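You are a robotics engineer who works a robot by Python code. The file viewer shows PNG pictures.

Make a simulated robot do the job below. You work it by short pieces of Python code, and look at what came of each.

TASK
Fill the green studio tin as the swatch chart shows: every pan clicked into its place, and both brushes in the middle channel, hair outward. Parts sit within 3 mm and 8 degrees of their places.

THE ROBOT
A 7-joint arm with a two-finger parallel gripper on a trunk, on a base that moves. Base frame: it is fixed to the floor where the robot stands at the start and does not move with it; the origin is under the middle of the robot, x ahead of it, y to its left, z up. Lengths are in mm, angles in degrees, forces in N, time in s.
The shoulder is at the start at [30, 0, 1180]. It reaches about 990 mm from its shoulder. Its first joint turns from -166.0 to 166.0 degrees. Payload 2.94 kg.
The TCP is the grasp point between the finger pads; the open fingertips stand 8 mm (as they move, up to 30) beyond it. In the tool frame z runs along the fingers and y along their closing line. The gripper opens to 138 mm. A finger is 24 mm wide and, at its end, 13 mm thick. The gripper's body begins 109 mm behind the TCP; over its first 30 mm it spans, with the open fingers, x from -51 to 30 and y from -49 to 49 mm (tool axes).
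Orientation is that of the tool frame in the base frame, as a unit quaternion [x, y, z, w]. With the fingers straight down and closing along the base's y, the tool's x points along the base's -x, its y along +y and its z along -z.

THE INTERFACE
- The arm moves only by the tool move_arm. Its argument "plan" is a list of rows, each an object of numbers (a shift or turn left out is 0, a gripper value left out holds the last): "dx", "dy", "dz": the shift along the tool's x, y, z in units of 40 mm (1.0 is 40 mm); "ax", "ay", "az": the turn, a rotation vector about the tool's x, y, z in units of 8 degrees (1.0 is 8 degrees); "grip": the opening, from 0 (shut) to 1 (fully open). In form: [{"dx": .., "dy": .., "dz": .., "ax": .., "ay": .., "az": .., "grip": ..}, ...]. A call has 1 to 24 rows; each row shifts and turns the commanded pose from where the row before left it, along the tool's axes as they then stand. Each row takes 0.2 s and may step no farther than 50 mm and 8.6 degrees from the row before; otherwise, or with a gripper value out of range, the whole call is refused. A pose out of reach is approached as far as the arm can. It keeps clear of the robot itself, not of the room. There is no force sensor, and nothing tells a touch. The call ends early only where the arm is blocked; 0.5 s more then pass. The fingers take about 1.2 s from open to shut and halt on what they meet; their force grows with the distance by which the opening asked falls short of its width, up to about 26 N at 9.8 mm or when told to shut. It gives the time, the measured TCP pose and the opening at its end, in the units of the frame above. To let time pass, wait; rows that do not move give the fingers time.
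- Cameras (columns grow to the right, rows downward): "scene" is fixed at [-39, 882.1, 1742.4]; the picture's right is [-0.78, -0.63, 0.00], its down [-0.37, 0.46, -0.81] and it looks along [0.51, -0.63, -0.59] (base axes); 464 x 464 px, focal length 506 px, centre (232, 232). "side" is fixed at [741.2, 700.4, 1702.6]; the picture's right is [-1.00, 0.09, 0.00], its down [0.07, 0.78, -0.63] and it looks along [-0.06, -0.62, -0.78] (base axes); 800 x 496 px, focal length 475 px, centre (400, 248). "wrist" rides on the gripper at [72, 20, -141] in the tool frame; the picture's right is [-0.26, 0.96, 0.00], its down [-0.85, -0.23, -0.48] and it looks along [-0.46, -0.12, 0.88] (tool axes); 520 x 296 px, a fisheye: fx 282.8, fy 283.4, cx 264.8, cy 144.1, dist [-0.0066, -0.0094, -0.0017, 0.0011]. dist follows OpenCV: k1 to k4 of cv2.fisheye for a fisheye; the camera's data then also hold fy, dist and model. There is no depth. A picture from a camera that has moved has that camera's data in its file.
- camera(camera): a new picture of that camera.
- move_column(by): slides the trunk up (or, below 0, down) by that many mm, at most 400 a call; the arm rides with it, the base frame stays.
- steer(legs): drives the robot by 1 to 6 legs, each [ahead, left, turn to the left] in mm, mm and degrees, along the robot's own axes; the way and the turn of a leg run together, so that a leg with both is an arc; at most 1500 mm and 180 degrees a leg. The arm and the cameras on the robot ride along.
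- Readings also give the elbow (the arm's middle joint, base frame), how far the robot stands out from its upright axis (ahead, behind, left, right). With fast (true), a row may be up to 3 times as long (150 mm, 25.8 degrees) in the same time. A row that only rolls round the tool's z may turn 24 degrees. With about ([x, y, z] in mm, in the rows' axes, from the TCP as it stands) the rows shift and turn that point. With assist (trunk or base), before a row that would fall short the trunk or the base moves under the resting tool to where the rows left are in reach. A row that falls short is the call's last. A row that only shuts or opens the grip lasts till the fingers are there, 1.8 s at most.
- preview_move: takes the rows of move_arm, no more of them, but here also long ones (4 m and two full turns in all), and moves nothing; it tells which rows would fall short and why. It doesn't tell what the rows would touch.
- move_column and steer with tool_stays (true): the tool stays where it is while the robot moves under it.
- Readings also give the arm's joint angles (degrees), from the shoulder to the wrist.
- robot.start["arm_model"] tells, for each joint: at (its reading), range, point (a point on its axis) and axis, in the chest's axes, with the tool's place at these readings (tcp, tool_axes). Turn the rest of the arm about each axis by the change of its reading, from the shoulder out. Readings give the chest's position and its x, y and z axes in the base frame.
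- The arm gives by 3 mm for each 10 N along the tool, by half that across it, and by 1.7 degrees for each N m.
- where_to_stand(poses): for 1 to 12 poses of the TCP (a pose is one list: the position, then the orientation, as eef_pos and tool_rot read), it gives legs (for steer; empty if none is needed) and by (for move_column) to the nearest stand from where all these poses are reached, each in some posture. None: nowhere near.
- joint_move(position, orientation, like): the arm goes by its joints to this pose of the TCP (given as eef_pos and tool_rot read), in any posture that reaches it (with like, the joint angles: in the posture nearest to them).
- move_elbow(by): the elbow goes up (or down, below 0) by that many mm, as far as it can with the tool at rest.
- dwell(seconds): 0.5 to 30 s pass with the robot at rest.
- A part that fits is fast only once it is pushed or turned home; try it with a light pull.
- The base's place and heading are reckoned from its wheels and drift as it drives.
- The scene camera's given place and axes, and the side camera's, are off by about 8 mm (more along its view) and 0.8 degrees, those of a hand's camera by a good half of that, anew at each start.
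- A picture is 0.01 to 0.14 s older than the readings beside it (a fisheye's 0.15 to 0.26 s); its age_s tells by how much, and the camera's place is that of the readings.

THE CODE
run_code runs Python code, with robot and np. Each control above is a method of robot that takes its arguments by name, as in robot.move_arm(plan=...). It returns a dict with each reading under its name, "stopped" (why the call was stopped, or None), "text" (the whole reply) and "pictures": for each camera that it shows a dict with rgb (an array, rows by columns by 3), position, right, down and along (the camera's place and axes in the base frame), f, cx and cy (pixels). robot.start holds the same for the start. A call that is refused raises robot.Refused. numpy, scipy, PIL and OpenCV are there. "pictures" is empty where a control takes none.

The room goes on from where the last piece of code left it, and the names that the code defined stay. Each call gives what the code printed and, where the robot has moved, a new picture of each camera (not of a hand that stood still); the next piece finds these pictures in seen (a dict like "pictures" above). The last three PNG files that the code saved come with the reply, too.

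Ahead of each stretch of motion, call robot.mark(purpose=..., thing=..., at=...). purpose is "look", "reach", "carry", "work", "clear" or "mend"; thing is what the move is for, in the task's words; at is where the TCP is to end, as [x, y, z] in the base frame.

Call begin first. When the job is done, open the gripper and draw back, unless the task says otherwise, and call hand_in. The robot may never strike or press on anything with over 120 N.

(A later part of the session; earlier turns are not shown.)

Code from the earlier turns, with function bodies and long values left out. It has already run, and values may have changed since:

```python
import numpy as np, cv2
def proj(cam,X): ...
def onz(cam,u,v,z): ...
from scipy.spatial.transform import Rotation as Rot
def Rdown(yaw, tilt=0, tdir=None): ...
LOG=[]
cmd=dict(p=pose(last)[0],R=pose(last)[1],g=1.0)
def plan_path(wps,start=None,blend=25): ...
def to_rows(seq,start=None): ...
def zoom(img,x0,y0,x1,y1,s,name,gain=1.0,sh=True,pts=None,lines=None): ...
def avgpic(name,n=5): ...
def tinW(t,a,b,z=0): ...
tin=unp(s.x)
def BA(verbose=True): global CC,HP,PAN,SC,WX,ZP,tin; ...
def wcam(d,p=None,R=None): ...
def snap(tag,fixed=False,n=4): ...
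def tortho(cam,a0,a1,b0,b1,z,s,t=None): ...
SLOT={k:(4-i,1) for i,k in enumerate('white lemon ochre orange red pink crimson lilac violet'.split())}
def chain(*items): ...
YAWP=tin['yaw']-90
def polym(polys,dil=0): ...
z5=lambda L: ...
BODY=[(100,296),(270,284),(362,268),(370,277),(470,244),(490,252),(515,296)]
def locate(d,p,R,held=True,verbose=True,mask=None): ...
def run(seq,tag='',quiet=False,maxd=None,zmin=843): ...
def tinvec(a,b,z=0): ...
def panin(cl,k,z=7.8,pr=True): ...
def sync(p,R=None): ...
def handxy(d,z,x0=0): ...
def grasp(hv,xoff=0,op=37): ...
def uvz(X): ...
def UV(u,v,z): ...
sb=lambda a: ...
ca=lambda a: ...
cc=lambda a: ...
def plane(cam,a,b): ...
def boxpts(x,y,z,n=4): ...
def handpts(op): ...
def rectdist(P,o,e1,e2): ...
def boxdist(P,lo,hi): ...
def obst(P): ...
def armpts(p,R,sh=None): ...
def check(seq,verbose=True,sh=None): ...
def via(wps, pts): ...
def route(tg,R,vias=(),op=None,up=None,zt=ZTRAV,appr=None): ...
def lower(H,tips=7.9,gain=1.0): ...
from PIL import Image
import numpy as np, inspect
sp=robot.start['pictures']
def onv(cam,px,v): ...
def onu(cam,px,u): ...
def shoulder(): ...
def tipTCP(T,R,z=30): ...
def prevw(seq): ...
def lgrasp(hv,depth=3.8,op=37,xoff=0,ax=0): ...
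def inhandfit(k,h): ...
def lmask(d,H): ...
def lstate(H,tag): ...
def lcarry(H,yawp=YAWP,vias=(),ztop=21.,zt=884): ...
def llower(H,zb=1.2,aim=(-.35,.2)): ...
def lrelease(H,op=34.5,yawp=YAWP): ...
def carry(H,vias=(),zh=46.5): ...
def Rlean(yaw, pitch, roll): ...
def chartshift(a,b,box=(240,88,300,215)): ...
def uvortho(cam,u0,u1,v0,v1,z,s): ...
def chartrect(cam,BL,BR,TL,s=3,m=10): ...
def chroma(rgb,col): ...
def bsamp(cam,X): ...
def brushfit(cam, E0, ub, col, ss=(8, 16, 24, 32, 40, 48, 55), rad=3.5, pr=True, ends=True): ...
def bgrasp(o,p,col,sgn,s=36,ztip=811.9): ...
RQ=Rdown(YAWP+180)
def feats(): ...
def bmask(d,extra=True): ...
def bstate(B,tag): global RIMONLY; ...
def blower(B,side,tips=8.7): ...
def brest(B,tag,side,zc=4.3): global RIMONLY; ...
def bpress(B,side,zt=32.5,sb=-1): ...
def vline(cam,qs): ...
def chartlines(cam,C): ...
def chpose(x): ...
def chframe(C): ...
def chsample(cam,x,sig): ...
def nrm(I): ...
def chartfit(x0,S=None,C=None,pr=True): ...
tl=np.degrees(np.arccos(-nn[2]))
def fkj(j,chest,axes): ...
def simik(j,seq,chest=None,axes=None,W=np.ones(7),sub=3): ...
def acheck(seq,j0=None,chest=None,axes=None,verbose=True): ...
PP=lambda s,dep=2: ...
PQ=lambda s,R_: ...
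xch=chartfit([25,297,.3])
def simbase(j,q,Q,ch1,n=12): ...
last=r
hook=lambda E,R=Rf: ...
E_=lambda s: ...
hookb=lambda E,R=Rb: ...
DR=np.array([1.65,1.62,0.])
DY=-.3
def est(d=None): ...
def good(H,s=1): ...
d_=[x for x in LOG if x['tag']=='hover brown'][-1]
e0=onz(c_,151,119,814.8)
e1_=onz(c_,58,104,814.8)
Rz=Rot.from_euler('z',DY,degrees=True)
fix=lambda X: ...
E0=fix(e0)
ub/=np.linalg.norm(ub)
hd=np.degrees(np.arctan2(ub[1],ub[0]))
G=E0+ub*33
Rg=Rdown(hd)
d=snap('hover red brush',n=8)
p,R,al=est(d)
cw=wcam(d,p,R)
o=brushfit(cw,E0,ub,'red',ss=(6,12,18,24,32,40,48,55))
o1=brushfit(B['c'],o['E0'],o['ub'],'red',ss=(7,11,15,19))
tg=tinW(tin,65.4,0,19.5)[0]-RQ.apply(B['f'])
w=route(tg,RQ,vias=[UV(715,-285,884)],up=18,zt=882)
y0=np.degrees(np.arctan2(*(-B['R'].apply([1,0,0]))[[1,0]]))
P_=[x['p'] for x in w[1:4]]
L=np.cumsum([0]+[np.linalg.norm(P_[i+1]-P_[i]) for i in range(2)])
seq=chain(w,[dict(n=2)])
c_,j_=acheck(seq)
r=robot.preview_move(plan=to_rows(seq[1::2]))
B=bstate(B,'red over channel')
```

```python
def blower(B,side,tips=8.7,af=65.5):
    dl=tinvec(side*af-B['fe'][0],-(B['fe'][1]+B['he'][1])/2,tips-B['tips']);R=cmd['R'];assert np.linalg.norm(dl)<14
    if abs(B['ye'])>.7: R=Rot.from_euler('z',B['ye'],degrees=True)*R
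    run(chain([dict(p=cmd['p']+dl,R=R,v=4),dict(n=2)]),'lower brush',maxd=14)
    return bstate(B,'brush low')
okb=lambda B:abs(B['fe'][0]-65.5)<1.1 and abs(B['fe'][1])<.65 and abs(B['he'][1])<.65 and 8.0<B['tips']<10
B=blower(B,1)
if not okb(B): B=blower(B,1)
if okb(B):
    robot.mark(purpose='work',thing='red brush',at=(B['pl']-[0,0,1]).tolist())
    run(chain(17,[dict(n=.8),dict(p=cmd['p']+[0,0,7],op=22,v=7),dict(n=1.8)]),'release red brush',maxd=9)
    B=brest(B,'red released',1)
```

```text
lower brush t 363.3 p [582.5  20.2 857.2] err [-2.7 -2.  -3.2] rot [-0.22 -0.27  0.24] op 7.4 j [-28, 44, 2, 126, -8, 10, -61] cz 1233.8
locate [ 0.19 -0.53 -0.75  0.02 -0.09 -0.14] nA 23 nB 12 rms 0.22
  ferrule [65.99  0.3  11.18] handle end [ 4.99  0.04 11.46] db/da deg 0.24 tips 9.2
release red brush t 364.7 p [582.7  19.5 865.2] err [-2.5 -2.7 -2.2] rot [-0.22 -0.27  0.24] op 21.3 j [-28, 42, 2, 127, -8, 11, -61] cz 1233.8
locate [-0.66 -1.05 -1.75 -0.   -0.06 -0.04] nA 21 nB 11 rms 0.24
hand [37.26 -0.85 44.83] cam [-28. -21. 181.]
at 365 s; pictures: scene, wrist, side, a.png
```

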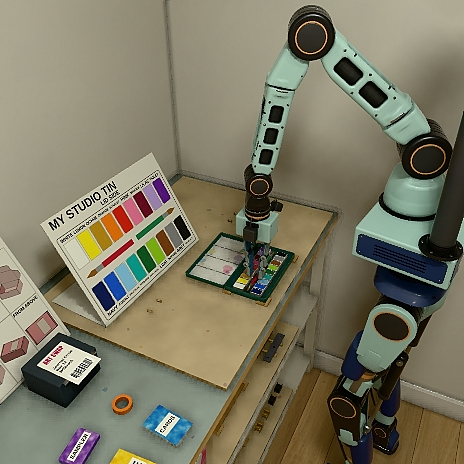

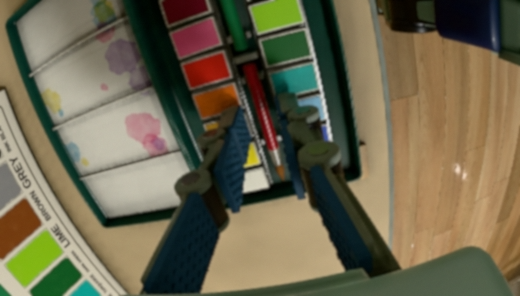

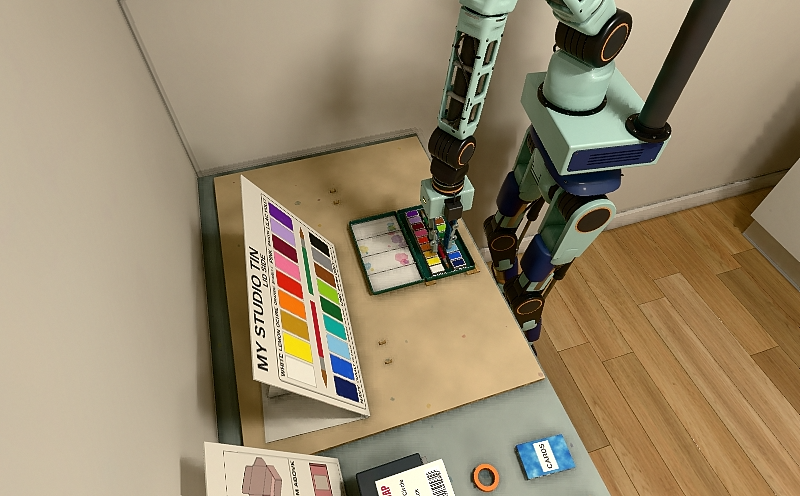

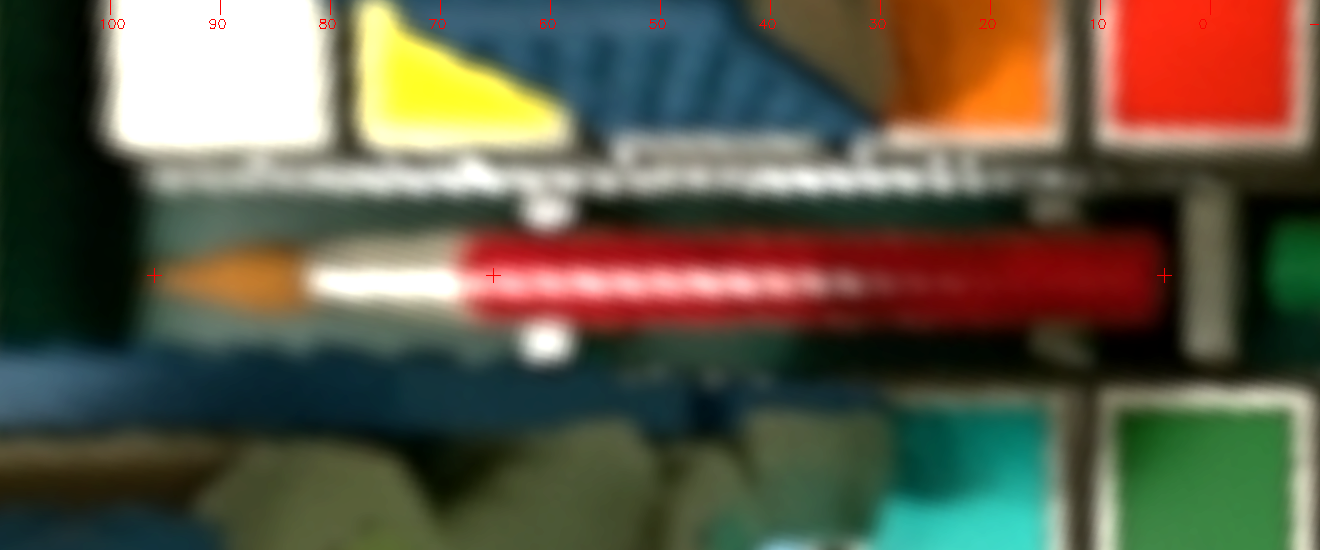

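```python
off=cmd['p']-B['pl'];P=lambda z:tinW(tin,37.5,-.3,z)[0]+off
run(chain(0,[dict(p=P(38.5),v=7),dict(p=P(31.8),v=5),dict(n=1.3)]),'press red brush',maxd=16,zmin=845)
B=brest(B,'press red brush',1)
```

```text
press red brush t 366.2 p [583.3  21.4 855.8] err [-2.3 -1.1  1.4] rot [-0.13 -0.34  0.24] op 0.0 j [-28, 44, 2, 126, -8, 10, -61] cz 1233.2
locate [ 0.29 -1.02 -0.87  0.05 -0.05 -0.18] nA 26 nB 13 rms 0.19
hand [37.86  0.8  35.67] cam [-27. -20. 172.]
at 366 s; pictures: scene, wrist, side, a.png
```

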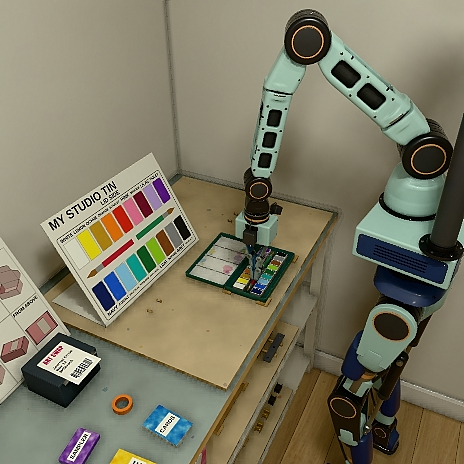

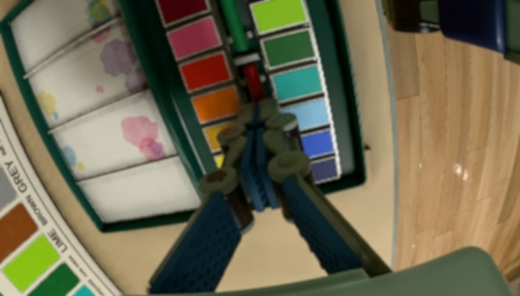

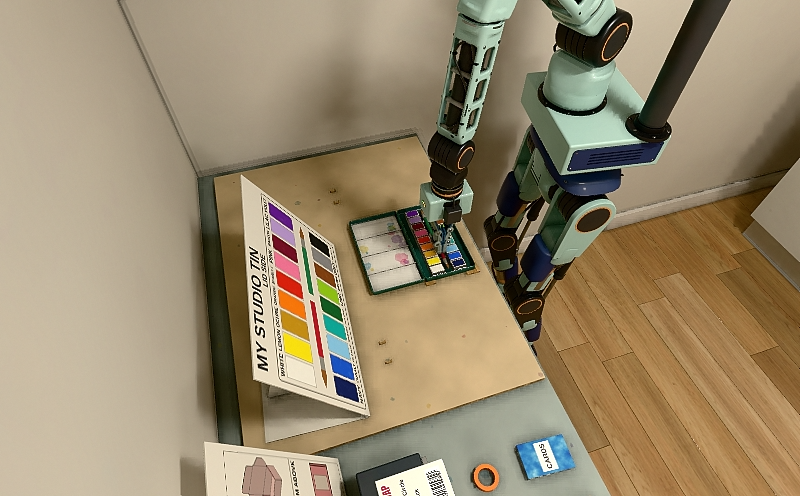

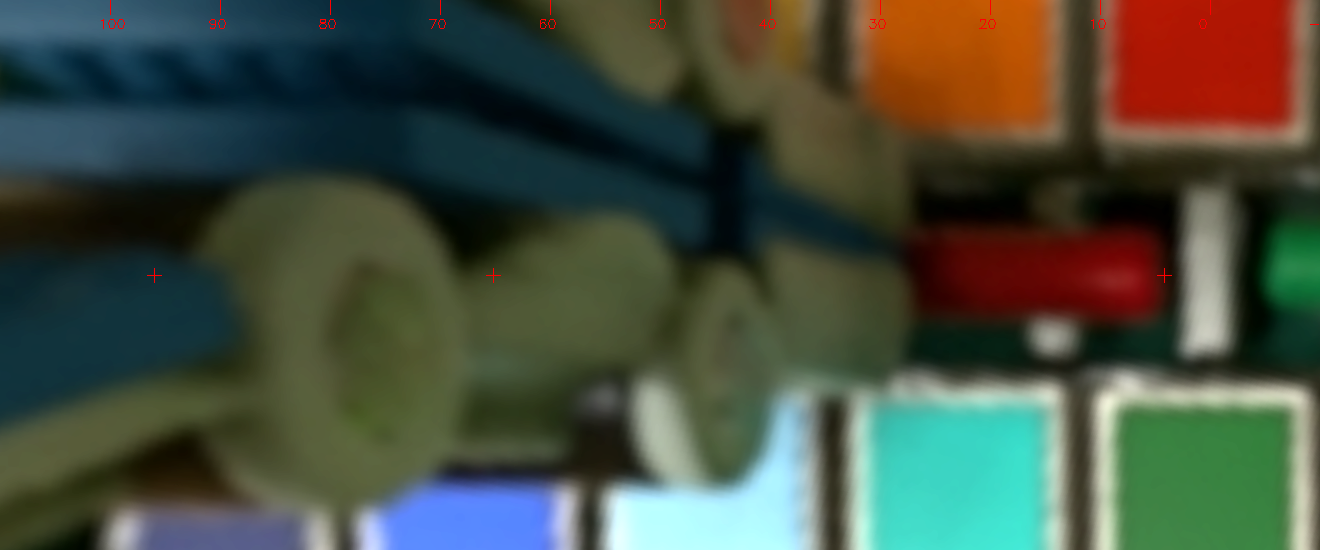

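```python
robot.mark(purpose='clear',thing='red brush',at=(B['pl']+[0,0,70]).tolist())
run(chain([dict(p=cmd['p']+[0,0,20],v=14),dict(p=cmd['p']+[0,0,75],op=120,n=3),dict(n=3)]),'off red brush',maxd=90)
d=snap('all in',n=10);p,R,al=est(d);sync(p,R);RIMONLY=True
pl,Rl=locate(d,p,R,mask=polym([z5([(0,0),(1,0),(1,1)])],1)|polym([np.array(BODY)],2));RIMONLY=False;cl=wcam(d,pl,Rl)
Image.fromarray(np.clip(tortho(cl,-115,115,-65,65,7.8,6.5).astype(float)*1.35,0,255).astype(np.uint8)).save('a.png')
for k_ in SLOT:
    try: o_=panin(cl,k_,pr=False);print(k_,{x:round(float(y),2) for x,y in o_.items()})
    except Exception as e: print(k_,'out of view')
xch=chartfit(xch);CH=chpose(xch);BL,e1,e2,nn=chframe(CH);hdn=np.degrees(np.arctan2(nn[1],nn[0]))
Rq=Rdown(hdn+90,tl,hdn)*Rot.from_euler('y',-4,degrees=True);print(uvz(Rq.apply([0,0,1])).round(2),uvz(Rq.apply([1,0,0])).round(2))
BL0,e10,e20,n0=BL.copy(),e1.copy(),e2.copy(),nn.copy()
PL=lambda s,dep=3:BL0+e10*s+e20*178+n0*dep-Rq.apply([12,0,0])
seqR=chain([dict(p=PL(10,-95),R=Rq,v=44),dict(p=PL(-12,-45),v=24),dict(n=2)]);c_,j_=acheck(seqR);prevw(seqR)
seqS=plan_path([dict(p=PL(-10),v=16),dict(p=PL(298),v=20)],start=dict(p=seqR[-1][0],R=Rq,g=120/138))
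ch_=CH;CH=None;acheck(seqS,j0=j_);CH=ch_
```

```text
off red brush t 367.9 p [582.7  21.6 927.6] err [-2.9 -0.9 -1.8] rot [-0.3  -0.2   0.24] op 120.2 j [-27, 32, 3, 129, -6, 20, -63] cz 1230.5
locate [-1.32 -2.12  0.1  -0.03 -0.14 -0.08] nA 44 nB 22 rms 0.28
white {'a': -0.19, 'wa': 16.73, 'yaw': 0.33, 'b': -0.04, 'wb': 27.29}
lemon {'a': -0.09, 'wa': 17.66, 'yaw': 0.35, 'b': 0.12, 'wb': 28.29}
ochre {'a': -0.02, 'wa': 17.79, 'yaw': 0.17, 'b': 0.16, 'wb': 28.35}
orange {'a': -0.05, 'wa': 17.66, 'yaw': 0.13, 'b': 0.08, 'wb': 28.52}
red {'a': -0.05, 'wa': 17.73, 'yaw': -0.63, 'b': 0.04, 'wb': 28.44}
pink {'a': -0.04, 'wa': 17.78, 'yaw': 0.74, 'b': 0.05, 'wb': 28.57}
crimson {'a': -0.3, 'wa': 18.41, 'yaw': 4.43, 'b': -0.16, 'wb': 29.16}
lilac {'a': 3.67, 'wa': 15.43, 'yaw': 11.34, 'b': 1.36, 'wb': 30.13}
violet {'a': -0.48, 'wa': 17.22, 'yaw': -14.58, 'b': -0.71, 'wb': 31.34}
navy {'a': 0.01, 'wa': 17.52, 'yaw': 0.13, 'b': -0.29, 'wb': 29.77}
blue {'a': -0.08, 'wa': 17.71, 'yaw': 0.16, 'b': -0.04, 'wb': 30.18}
sky {'a': -0.12, 'wa': 17.73, 'yaw': 0.56, 'b': -0.37, 'wb': 30.25}
teal {'a': -0.14, 'wa': 17.98, 'yaw': 0.53, 'b': 0.04, 'wb': 29.86}
green {'a': -0.03, 'wa': 17.87, 'yaw': 0.21, 'b': -0.09, 'wb': 29.36}
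lime {'a': 0.23, 'wa': 17.54, 'yaw': -0.69, 'b': 0.25, 'wb': 28.63}
brown {'a': 0.49, 'wa': 20.74, 'yaw': 0.75, 'b': -1.4, 'wb': 23.14}
grey {'a': -0.2, 'wa': 20.27, 'yaw': 0.8, 'b': 1.89, 'wb': 25.75}
black {'a': -2.91, 'wa': 4.68, 'yaw': 26.76, 'b': -4.32, 'wb': 40.61}
chart du,dv,dyaw [ 26.  298.4   0.3] cost 17 {'BL': [836.0, 219.0, 812.0], 'BR': [809.0, -197.0, 812.0], 'TL': [988.0, 211.0, 1074.0]}
[ 0.87  0.01 -0.5 ] [-0.   -1.   -0.04]
clear {'backwall': 160, 'rightwall': 275, 'poster': 81, 'box': 75, 'chart': 20, 'board': 262} end j [-83.0, 83.0, -58.0, 63.0, 0.0, 17.0, -12.0] elbow [356.0, 101.0, 1258.0] min j4 63.0 max step 10.0
14 rows: every row is in reach
clear {'backwall': 120, 'rightwall': 315, 'poster': 43, 'box': 71, 'board': 238} end j [-71.0, 76.0, -56.0, 105.0, -7.0, -31.0, -18.0] elbow [420.0, 63.0, 1301.0] min j4 53.0 max step 6.0
at 368 s; pictures: scene, wrist, side, a.png, c.png
```

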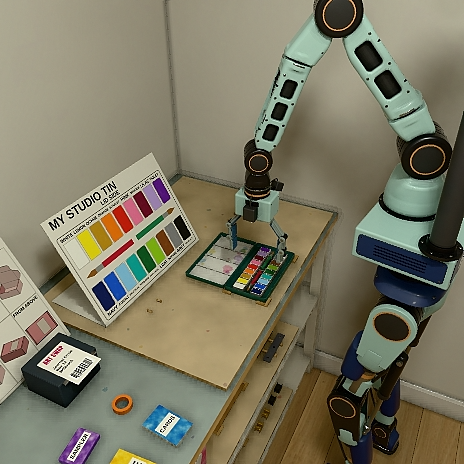

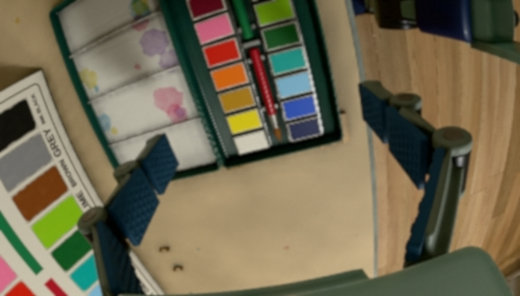

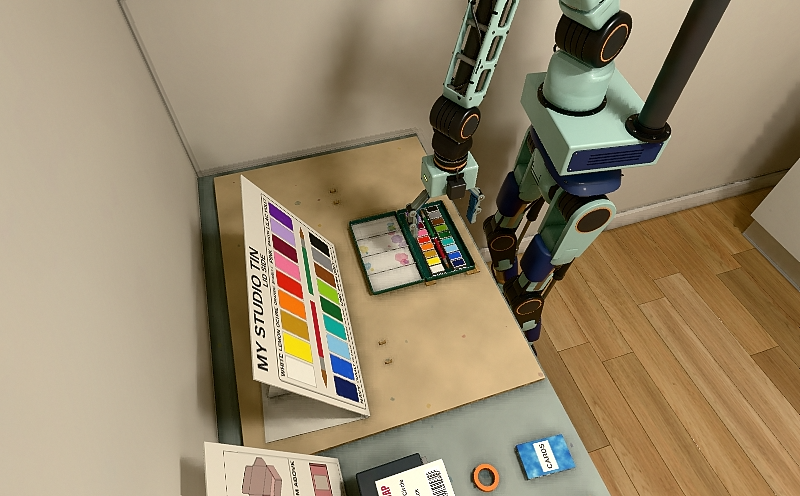

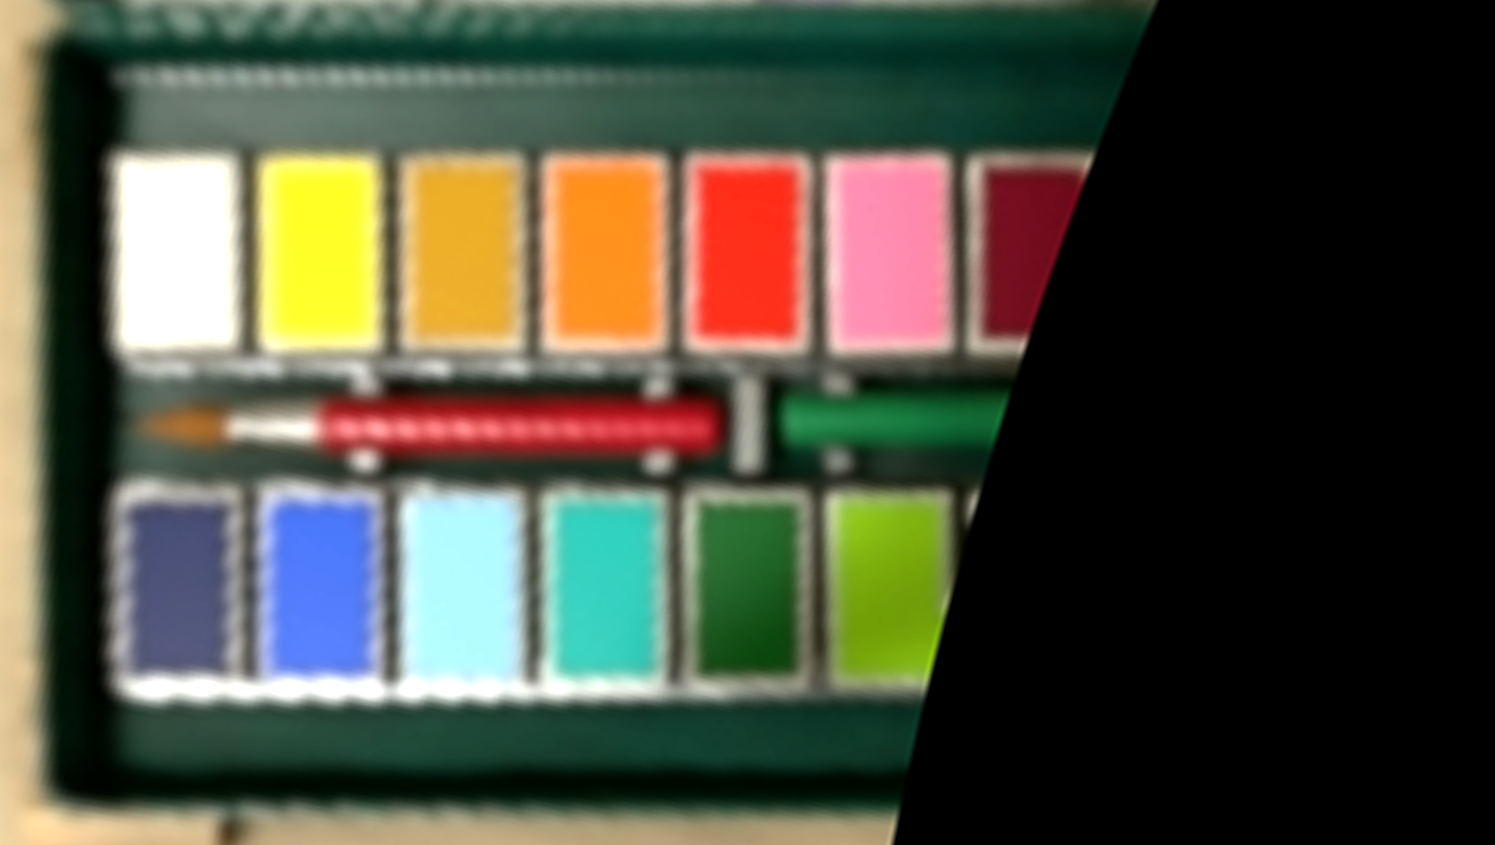

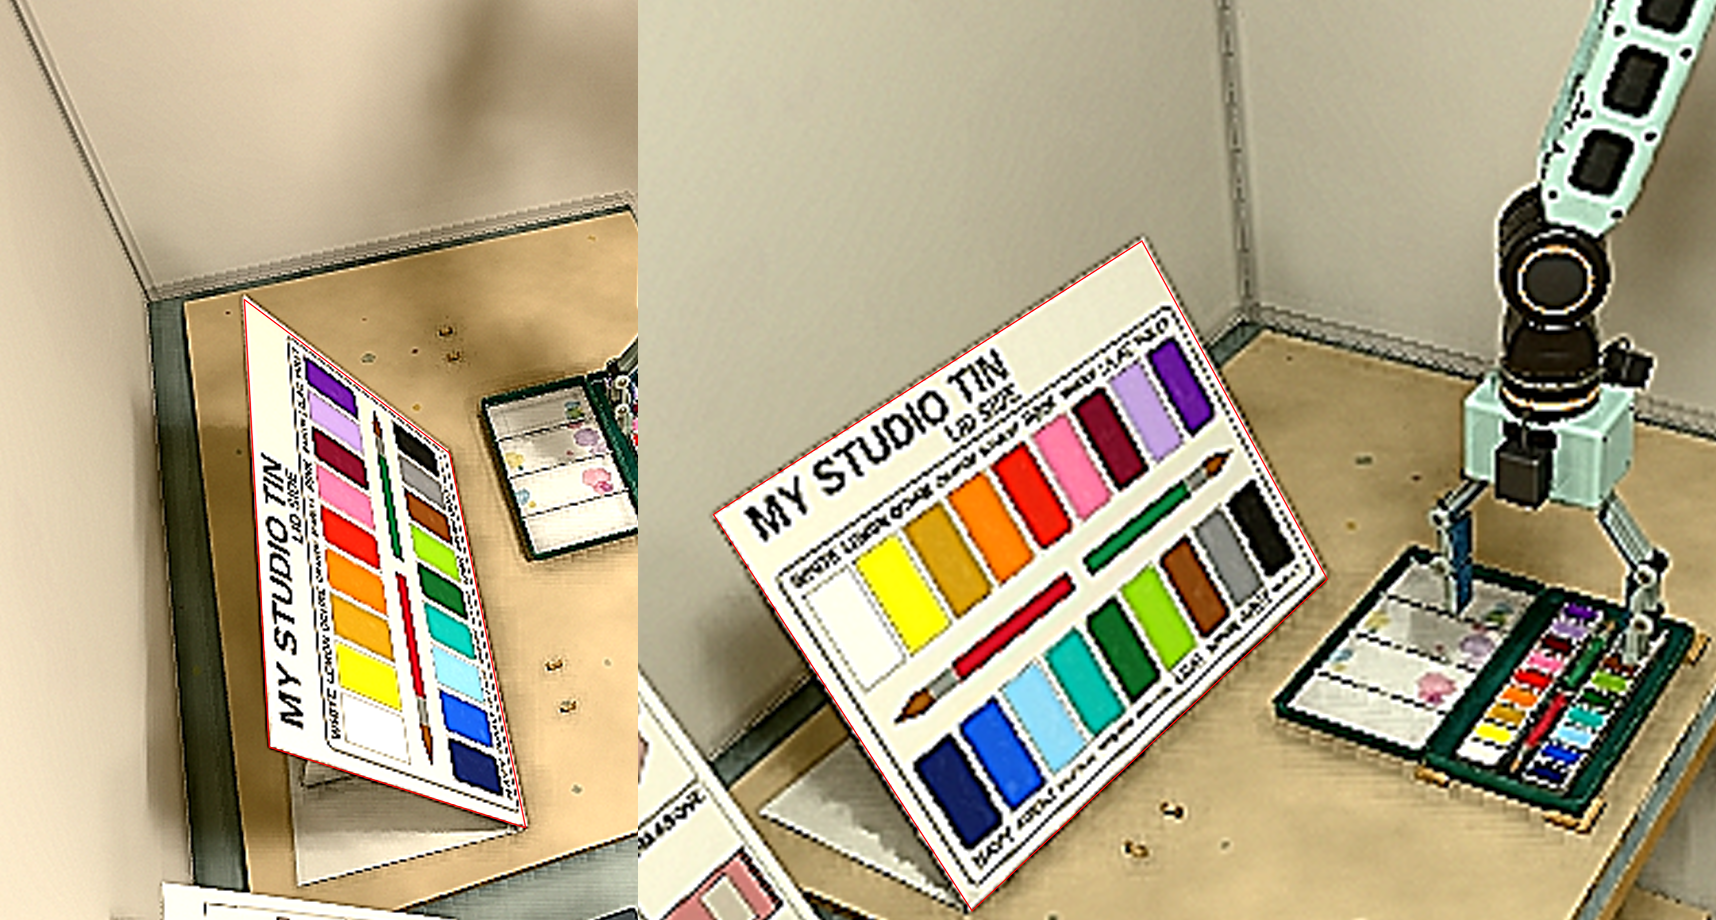

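```python
robot.mark(purpose='reach',thing='swatch chart',at=PL(0).tolist())
run(seqR,'at chart left edge',maxd=560)
d=snap('at chart left edge',n=6);p,R,al=est(d);cw=wcam(d,p,R);print('elbow',uvz(last['elbow']).round())
zoom(d['cam']['rgb'],0,0,520,296,3,'a.png',1.2,lines=[proj(cw,[BL+e2*y for y in np.linspace(0,303,20)])])
X=p+R.apply([12,0,14])-BL;print('tip in chart frame',np.round([X@e1,X@e2,X@nn],1))
```

```text
at chart left edge t 370.8 p [811.  420.8 988.5] err [-5.6 -1.1 -0.4] rot [-0.13  0.52  0.34] op 120.2 j [-84, 83, -58, 64, 4, 16, -16] cz 1230.3
elbow [ 350.  101. 1261.]
tip in chart frame [-12.9 176.5 -32.1]
at 371 s; pictures: scene, wrist, side, a.png
```

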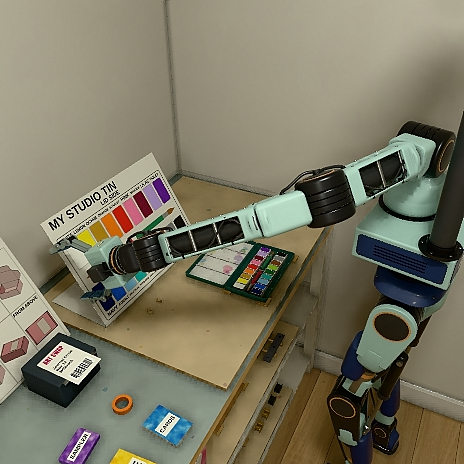

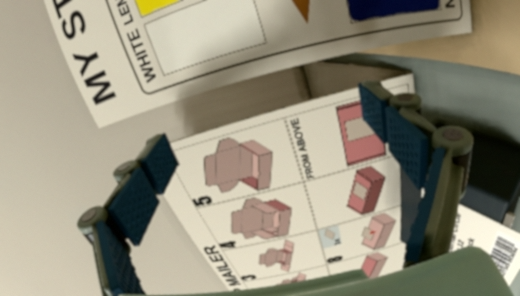

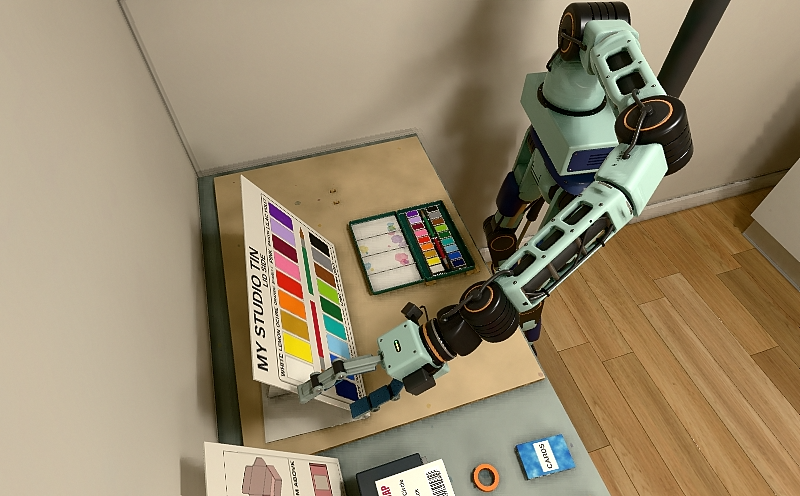

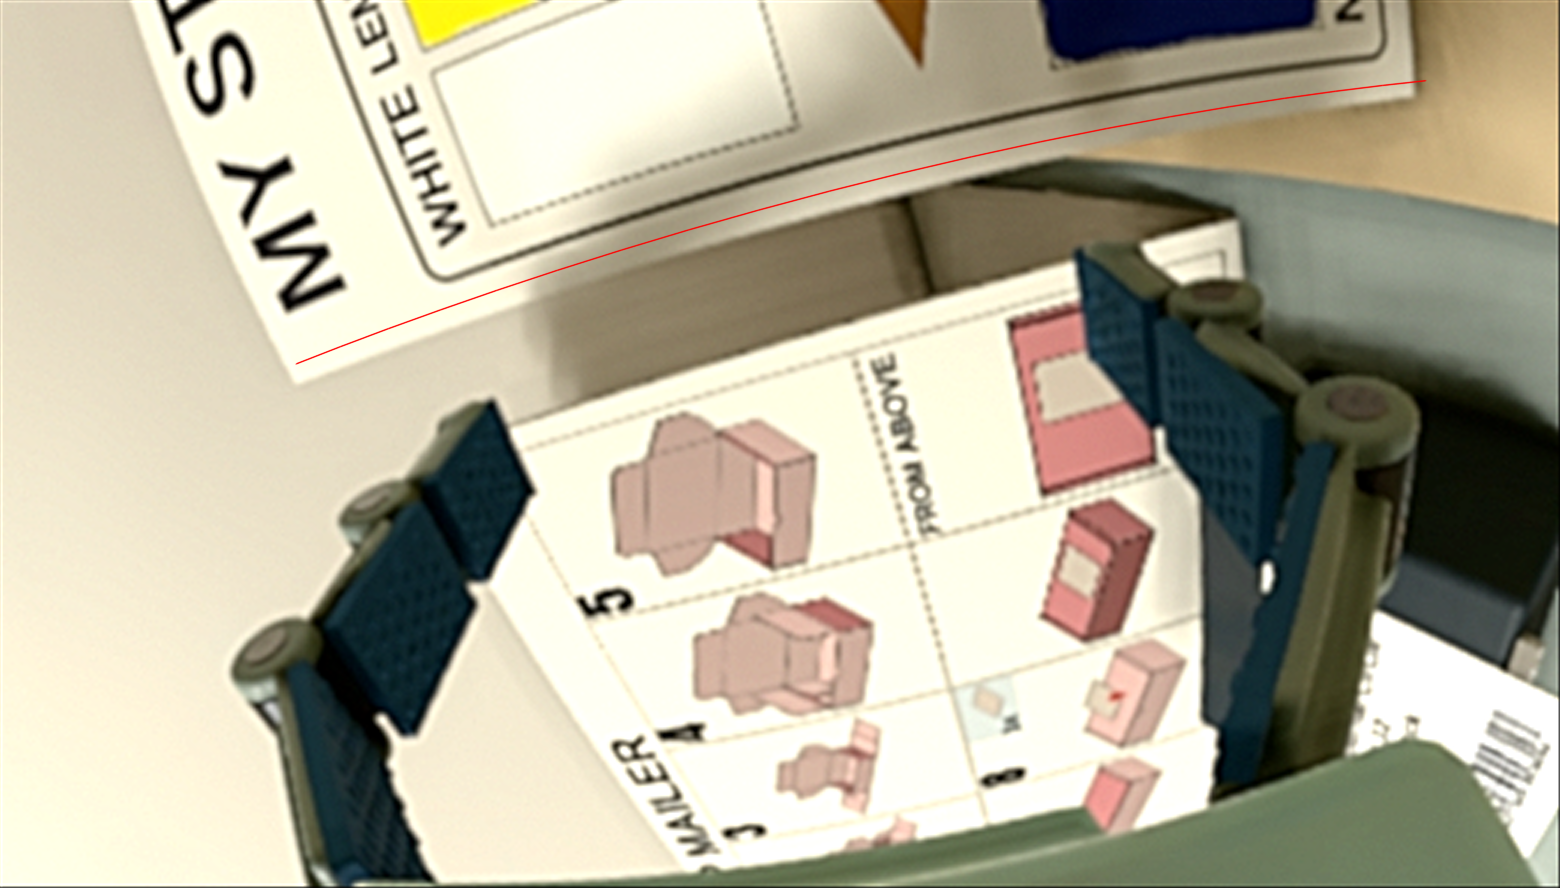

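```python
sync(p,R);robot.mark(purpose='work',thing='swatch chart',at=PL(294).tolist())
seq=chain([dict(p=PL(-14,-18),R=Rq,v=20),dict(p=PL(-14),v=14)],[dict(p=PL(0),v=6),dict(p=PL(130),v=20),dict(p=PL(142),v=9),dict(n=1.4)])
c_,_=acheck(seq[:3]);assert c_>5
r=robot.preview_move(plan=to_rows(seq));assert 'fall short' not in r['text'],r['text']
run(seq,'slide chart back',maxd=180)
xch=chartfit([17,152,.3]);print('elbow',uvz(last['elbow']).round())
```

```text
clear {'backwall': 119, 'rightwall': 318, 'poster': 35, 'box': 66, 'chart': 10, 'board': 238} end j [-75.0, 89.0, -59.0, 50.0, 4.0, 21.0, -15.0] elbow [401.0, 82.0, 1221.0] min j4 50.0 max step 4.0
slide chart back t 374.0 p [877.6 276.1 965.1] err [-2.8  0.4  0.3] rot [-0.09 -0.24  0.4 ] op 120.2 j [-78, 79, -56, 86, 0, -8, -18] cz 1230.4
chart du,dv,dyaw [ 17.6 153.5   0.2] cost 66 {'BL': [828.0, 74.0, 812.0], 'BR': [800.0, -342.0, 812.0], 'TL': [980.0, 66.0, 1074.0]}
elbow [ 378.   88. 1282.]
at 374 s; pictures: scene, wrist, side, c.png
```

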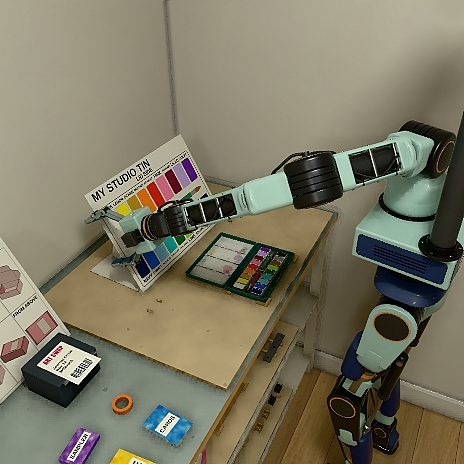

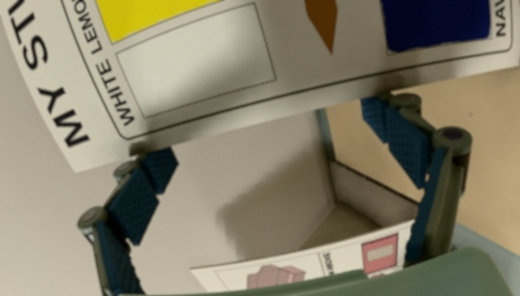

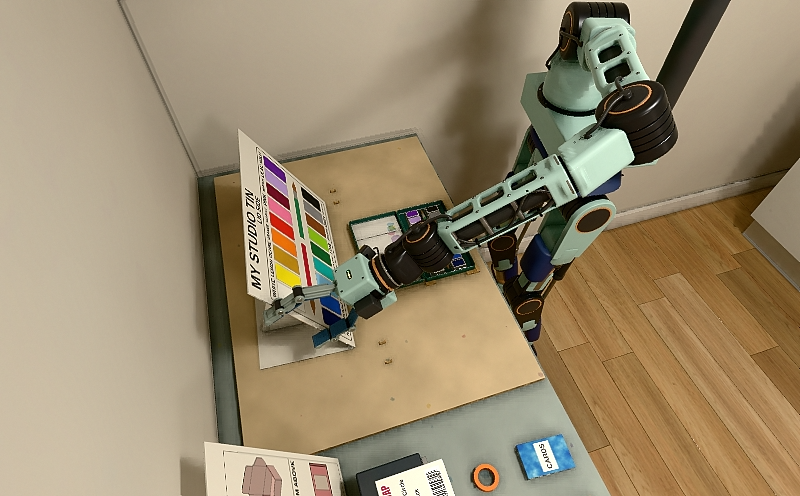

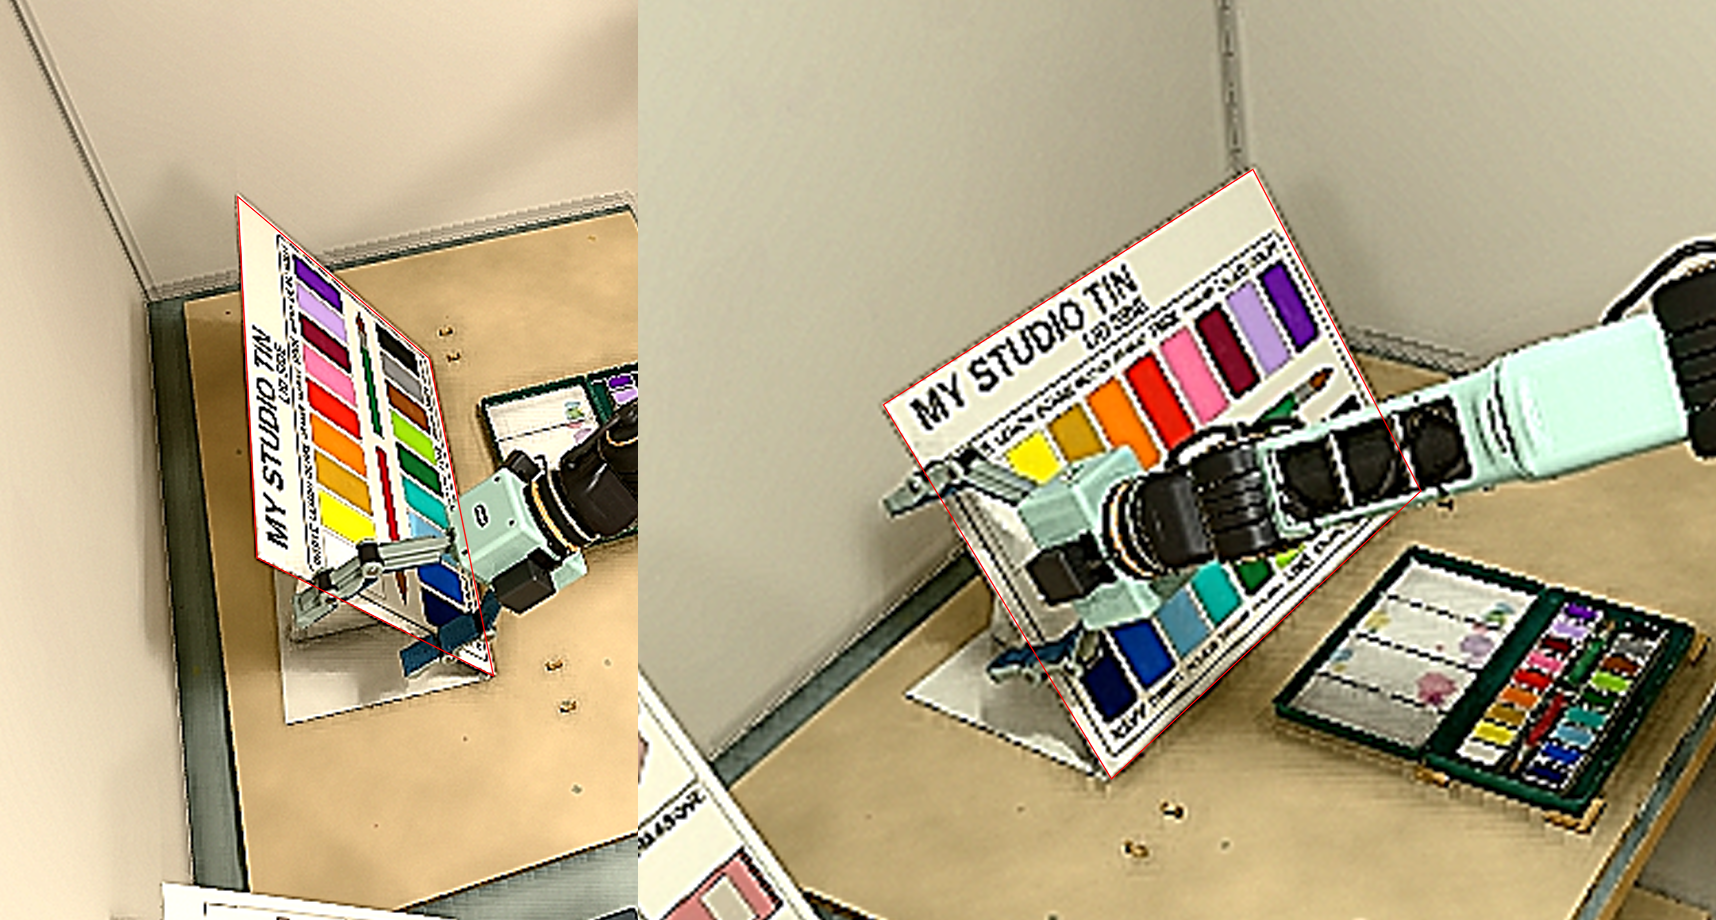

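```python
p0=cmd['p'].copy()
seq=chain([dict(p=p0+e10*12,v=10),dict(p=p0+e10*140,v=20),dict(p=p0+e10*152,v=9),dict(n=1)])
CH=None;c_,j_=acheck(seq);assert c_>40
r=robot.preview_move(plan=to_rows(seq));assert 'fall short' not in r['text'],r['text']
run(seq,'slide chart back',maxd=170)
xch=chartfit([8,1.5,.2]);CH=chpose(xch)
p0=cmd['p'].copy();end=p0-e10*85-n0*95+[0,0,25]
seq=chain([dict(p=p0-e10*16,v=12),dict(p=p0-e10*40-n0*45,v=30),dict(p=end,op=138),dict(n=1)]);c_,j_=acheck(seq[1:]);assert c_>8
r=robot.preview_move(plan=to_rows(seq));assert 'fall short' not in r['text'],r['text']
robot.mark(purpose='clear',thing='swatch chart',at=end.tolist())
run(seq,'draw back',maxd=170)
xch=chartfit(xch)
```

```text
clear {'backwall': 129, 'rightwall': 314, 'poster': 186, 'box': 224, 'board': 238} end j [-70.0, 75.0, -55.0, 105.0, -6.0, -30.0, -20.0] elbow [421.0, 61.0, 1307.0] min j4 88.0 max step 3.0
slide chart back t 376.3 p [900.2 126.  965.4] err [-2.6  0.7  0.6] rot [-0.09 -0.24  0.4 ] op 120.2 j [-70, 75, -55, 105, -6, -31, -21] cz 1230.4
chart du,dv,dyaw [7.4 0.6 0.3] cost 66 {'BL': [817.0, -79.0, 812.0], 'BR': [791.0, -495.0, 812.0], 'TL': [969.0, -87.0, 1074.0]}
clear {'backwall': 151, 'rightwall': 316, 'poster': 277, 'box': 292, 'chart': 28, 'board': 246} end j [-89.0, 64.0, -60.0, 113.0, -3.0, -18.0, -22.0] elbow [314.0, 85.0, 1371.0] min j4 106.0 max step 5.0
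draw back t 378.0 p [ 804.6  194.6 1037.1] err [-4.4 -2.7 -0.4] rot [ 0.25 -0.39  0.48] op 138.0 j [-90, 64, -60, 114, -2, -19, -23] cz 1230.3
chart du,dv,dyaw [ 7.5 -0.2  0.3] cost 71 {'BL': [817.0, -80.0, 812.0], 'BR': [791.0, -496.0, 812.0], 'TL': [969.0, -88.0, 1074.0]}
at 378 s; pictures: scene, wrist, side, c.png
```

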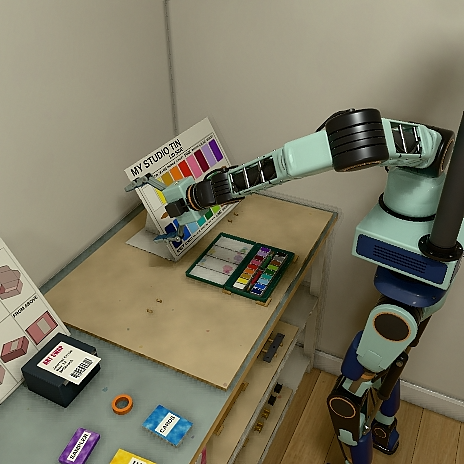

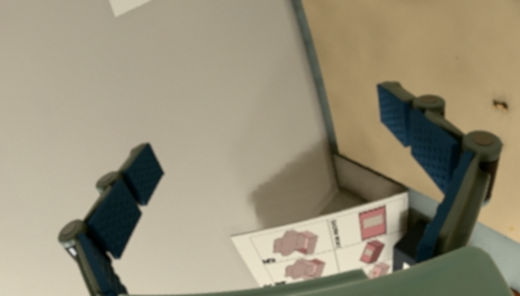

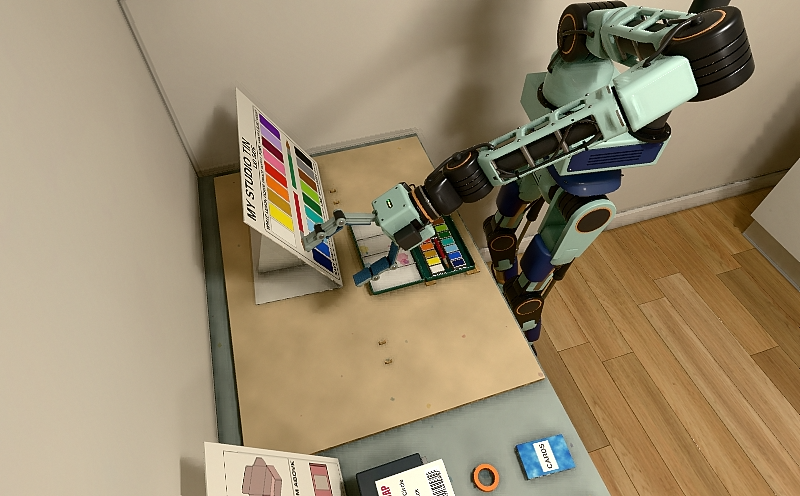

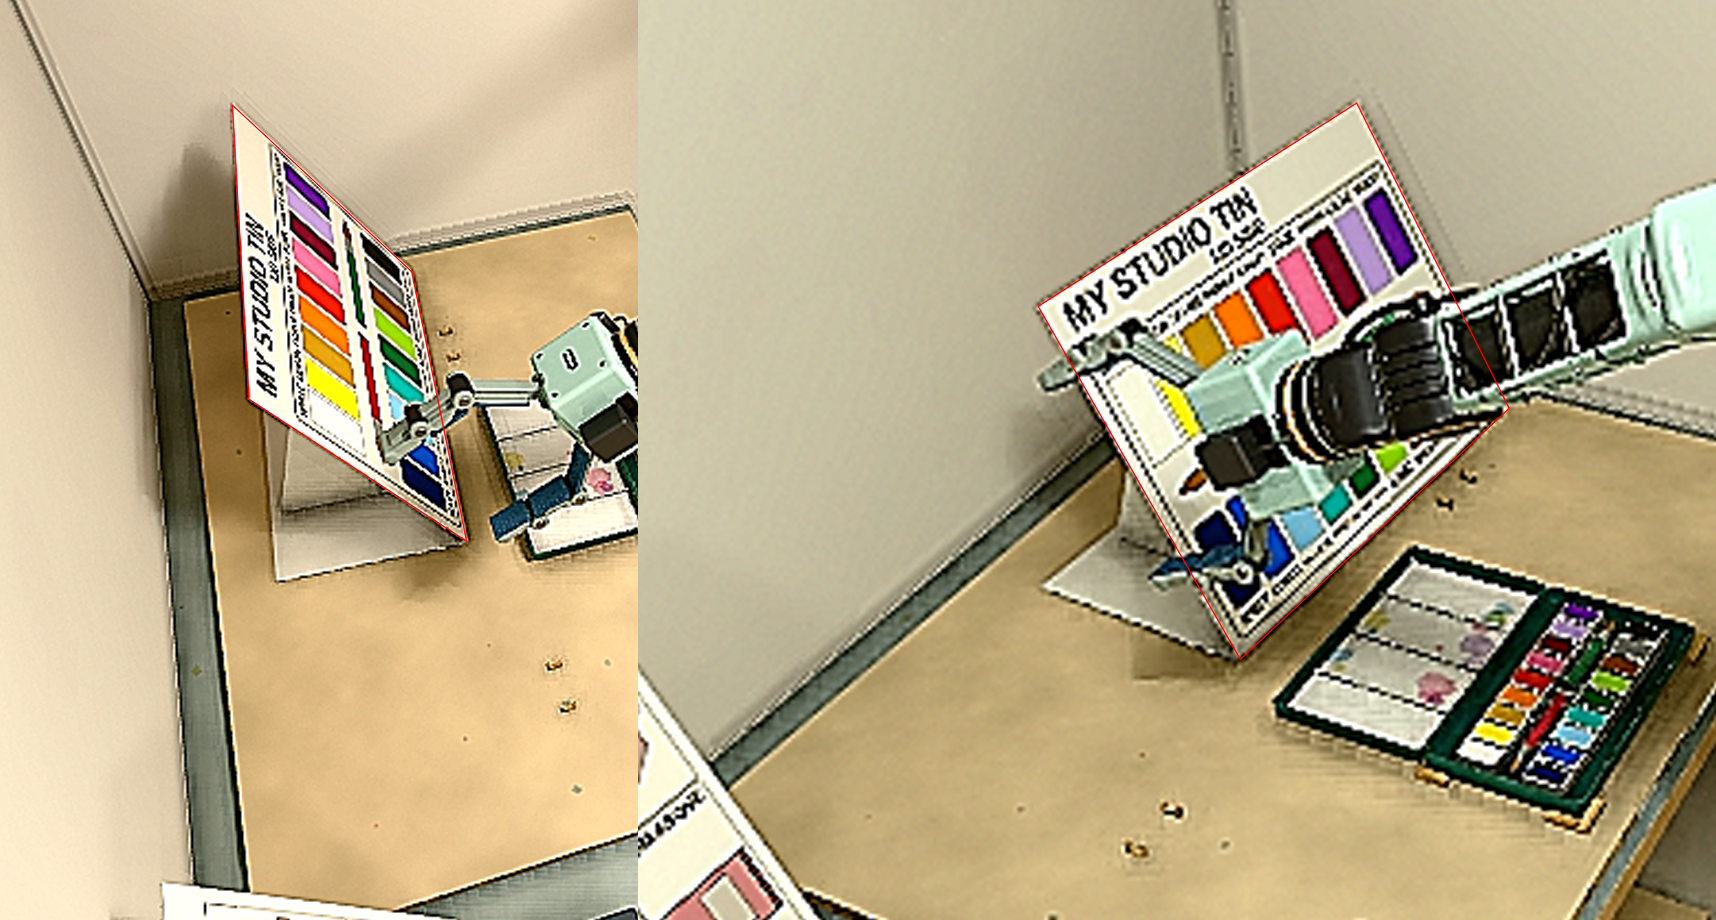

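```python
C_=avgpic('scene',10);S=avgpic('side',6)
Image.fromarray(np.hstack([cv2.resize(sp['scene']['rgb'],(780,780),interpolation=cv2.INTER_CUBIC),cv2.resize(C_['rgb'],(780,780),interpolation=cv2.INTER_CUBIC)])).save('a.png')
CC['rgb']=C_['rgb'];t1=np.clip(tortho(CC,-115,115,-65,65,7.8,5).astype(float)*1.3,0,255).astype(np.uint8)
d_=[x for x in LOG if x['tag']=='pressed brown'][-1];c1=wcam(d_,*d_['loc']);d2=[x for x in LOG if x['tag']=='over brush'][0];c2=wcam(d2,*d2['loc'])
t2=np.clip(tortho(c2,-115,115,-50,50,7.8,5).astype(float)*1.5,0,255).astype(np.uint8)
Image.fromarray(np.vstack([t1,t2])).save('b.png')
for k_ in('lime','brown','grey','black'): panin(c1,k_)
for k_ in('lilac','violet','grey','black'): panin(c2,k_)
for nm_,bx in(('poster',(0,240,60,330)),('box',(25,335,100,405)),('tape+cards',(105,390,195,464)),('sampler',(55,425,105,464))): print(nm_,chartshift(sp['scene'],C_,bx))
```

```text
lime {'a': -0.01, 'wa': 17.66, 'yaw': 0.67, 'b': 0.15, 'wb': 28.79}
brown {'a': -0.07, 'wa': 17.67, 'yaw': -0.16, 'b': 0.15, 'wb': 28.68}
grey {'a': -0.02, 'wa': 17.67, 'yaw': 0.15, 'b': 0.1, 'wb': 28.73}
black {'a': -0.08, 'wa': 17.6, 'yaw': 0.15, 'b': 0.13, 'wb': 28.53}
lilac {'a': 0.04, 'wa': 17.6, 'yaw': 0.13, 'b': 0.1, 'wb': 28.79}
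violet {'a': -0.03, 'wa': 17.6, 'yaw': 0.83, 'b': 0.0, 'wb': 28.68}
grey {'a': 0.05, 'wa': 17.93, 'yaw': -0.41, 'b': 0.08, 'wb': 28.78}
black {'a': -0.15, 'wa': 17.71, 'yaw': 0.43, 'b': 0.04, 'wb': 28.64}
poster (array([-0.  ,  0.01], dtype=float32), 0.981)
box (array([-0.01,  0.  ], dtype=float32), 1.0)
tape+cards (array([-0.  ,  0.01], dtype=float32), 0.998)
sampler (array([-0.,  0.], dtype=float32), 1.0)
at 378 s; pictures: a.png, b.png
```

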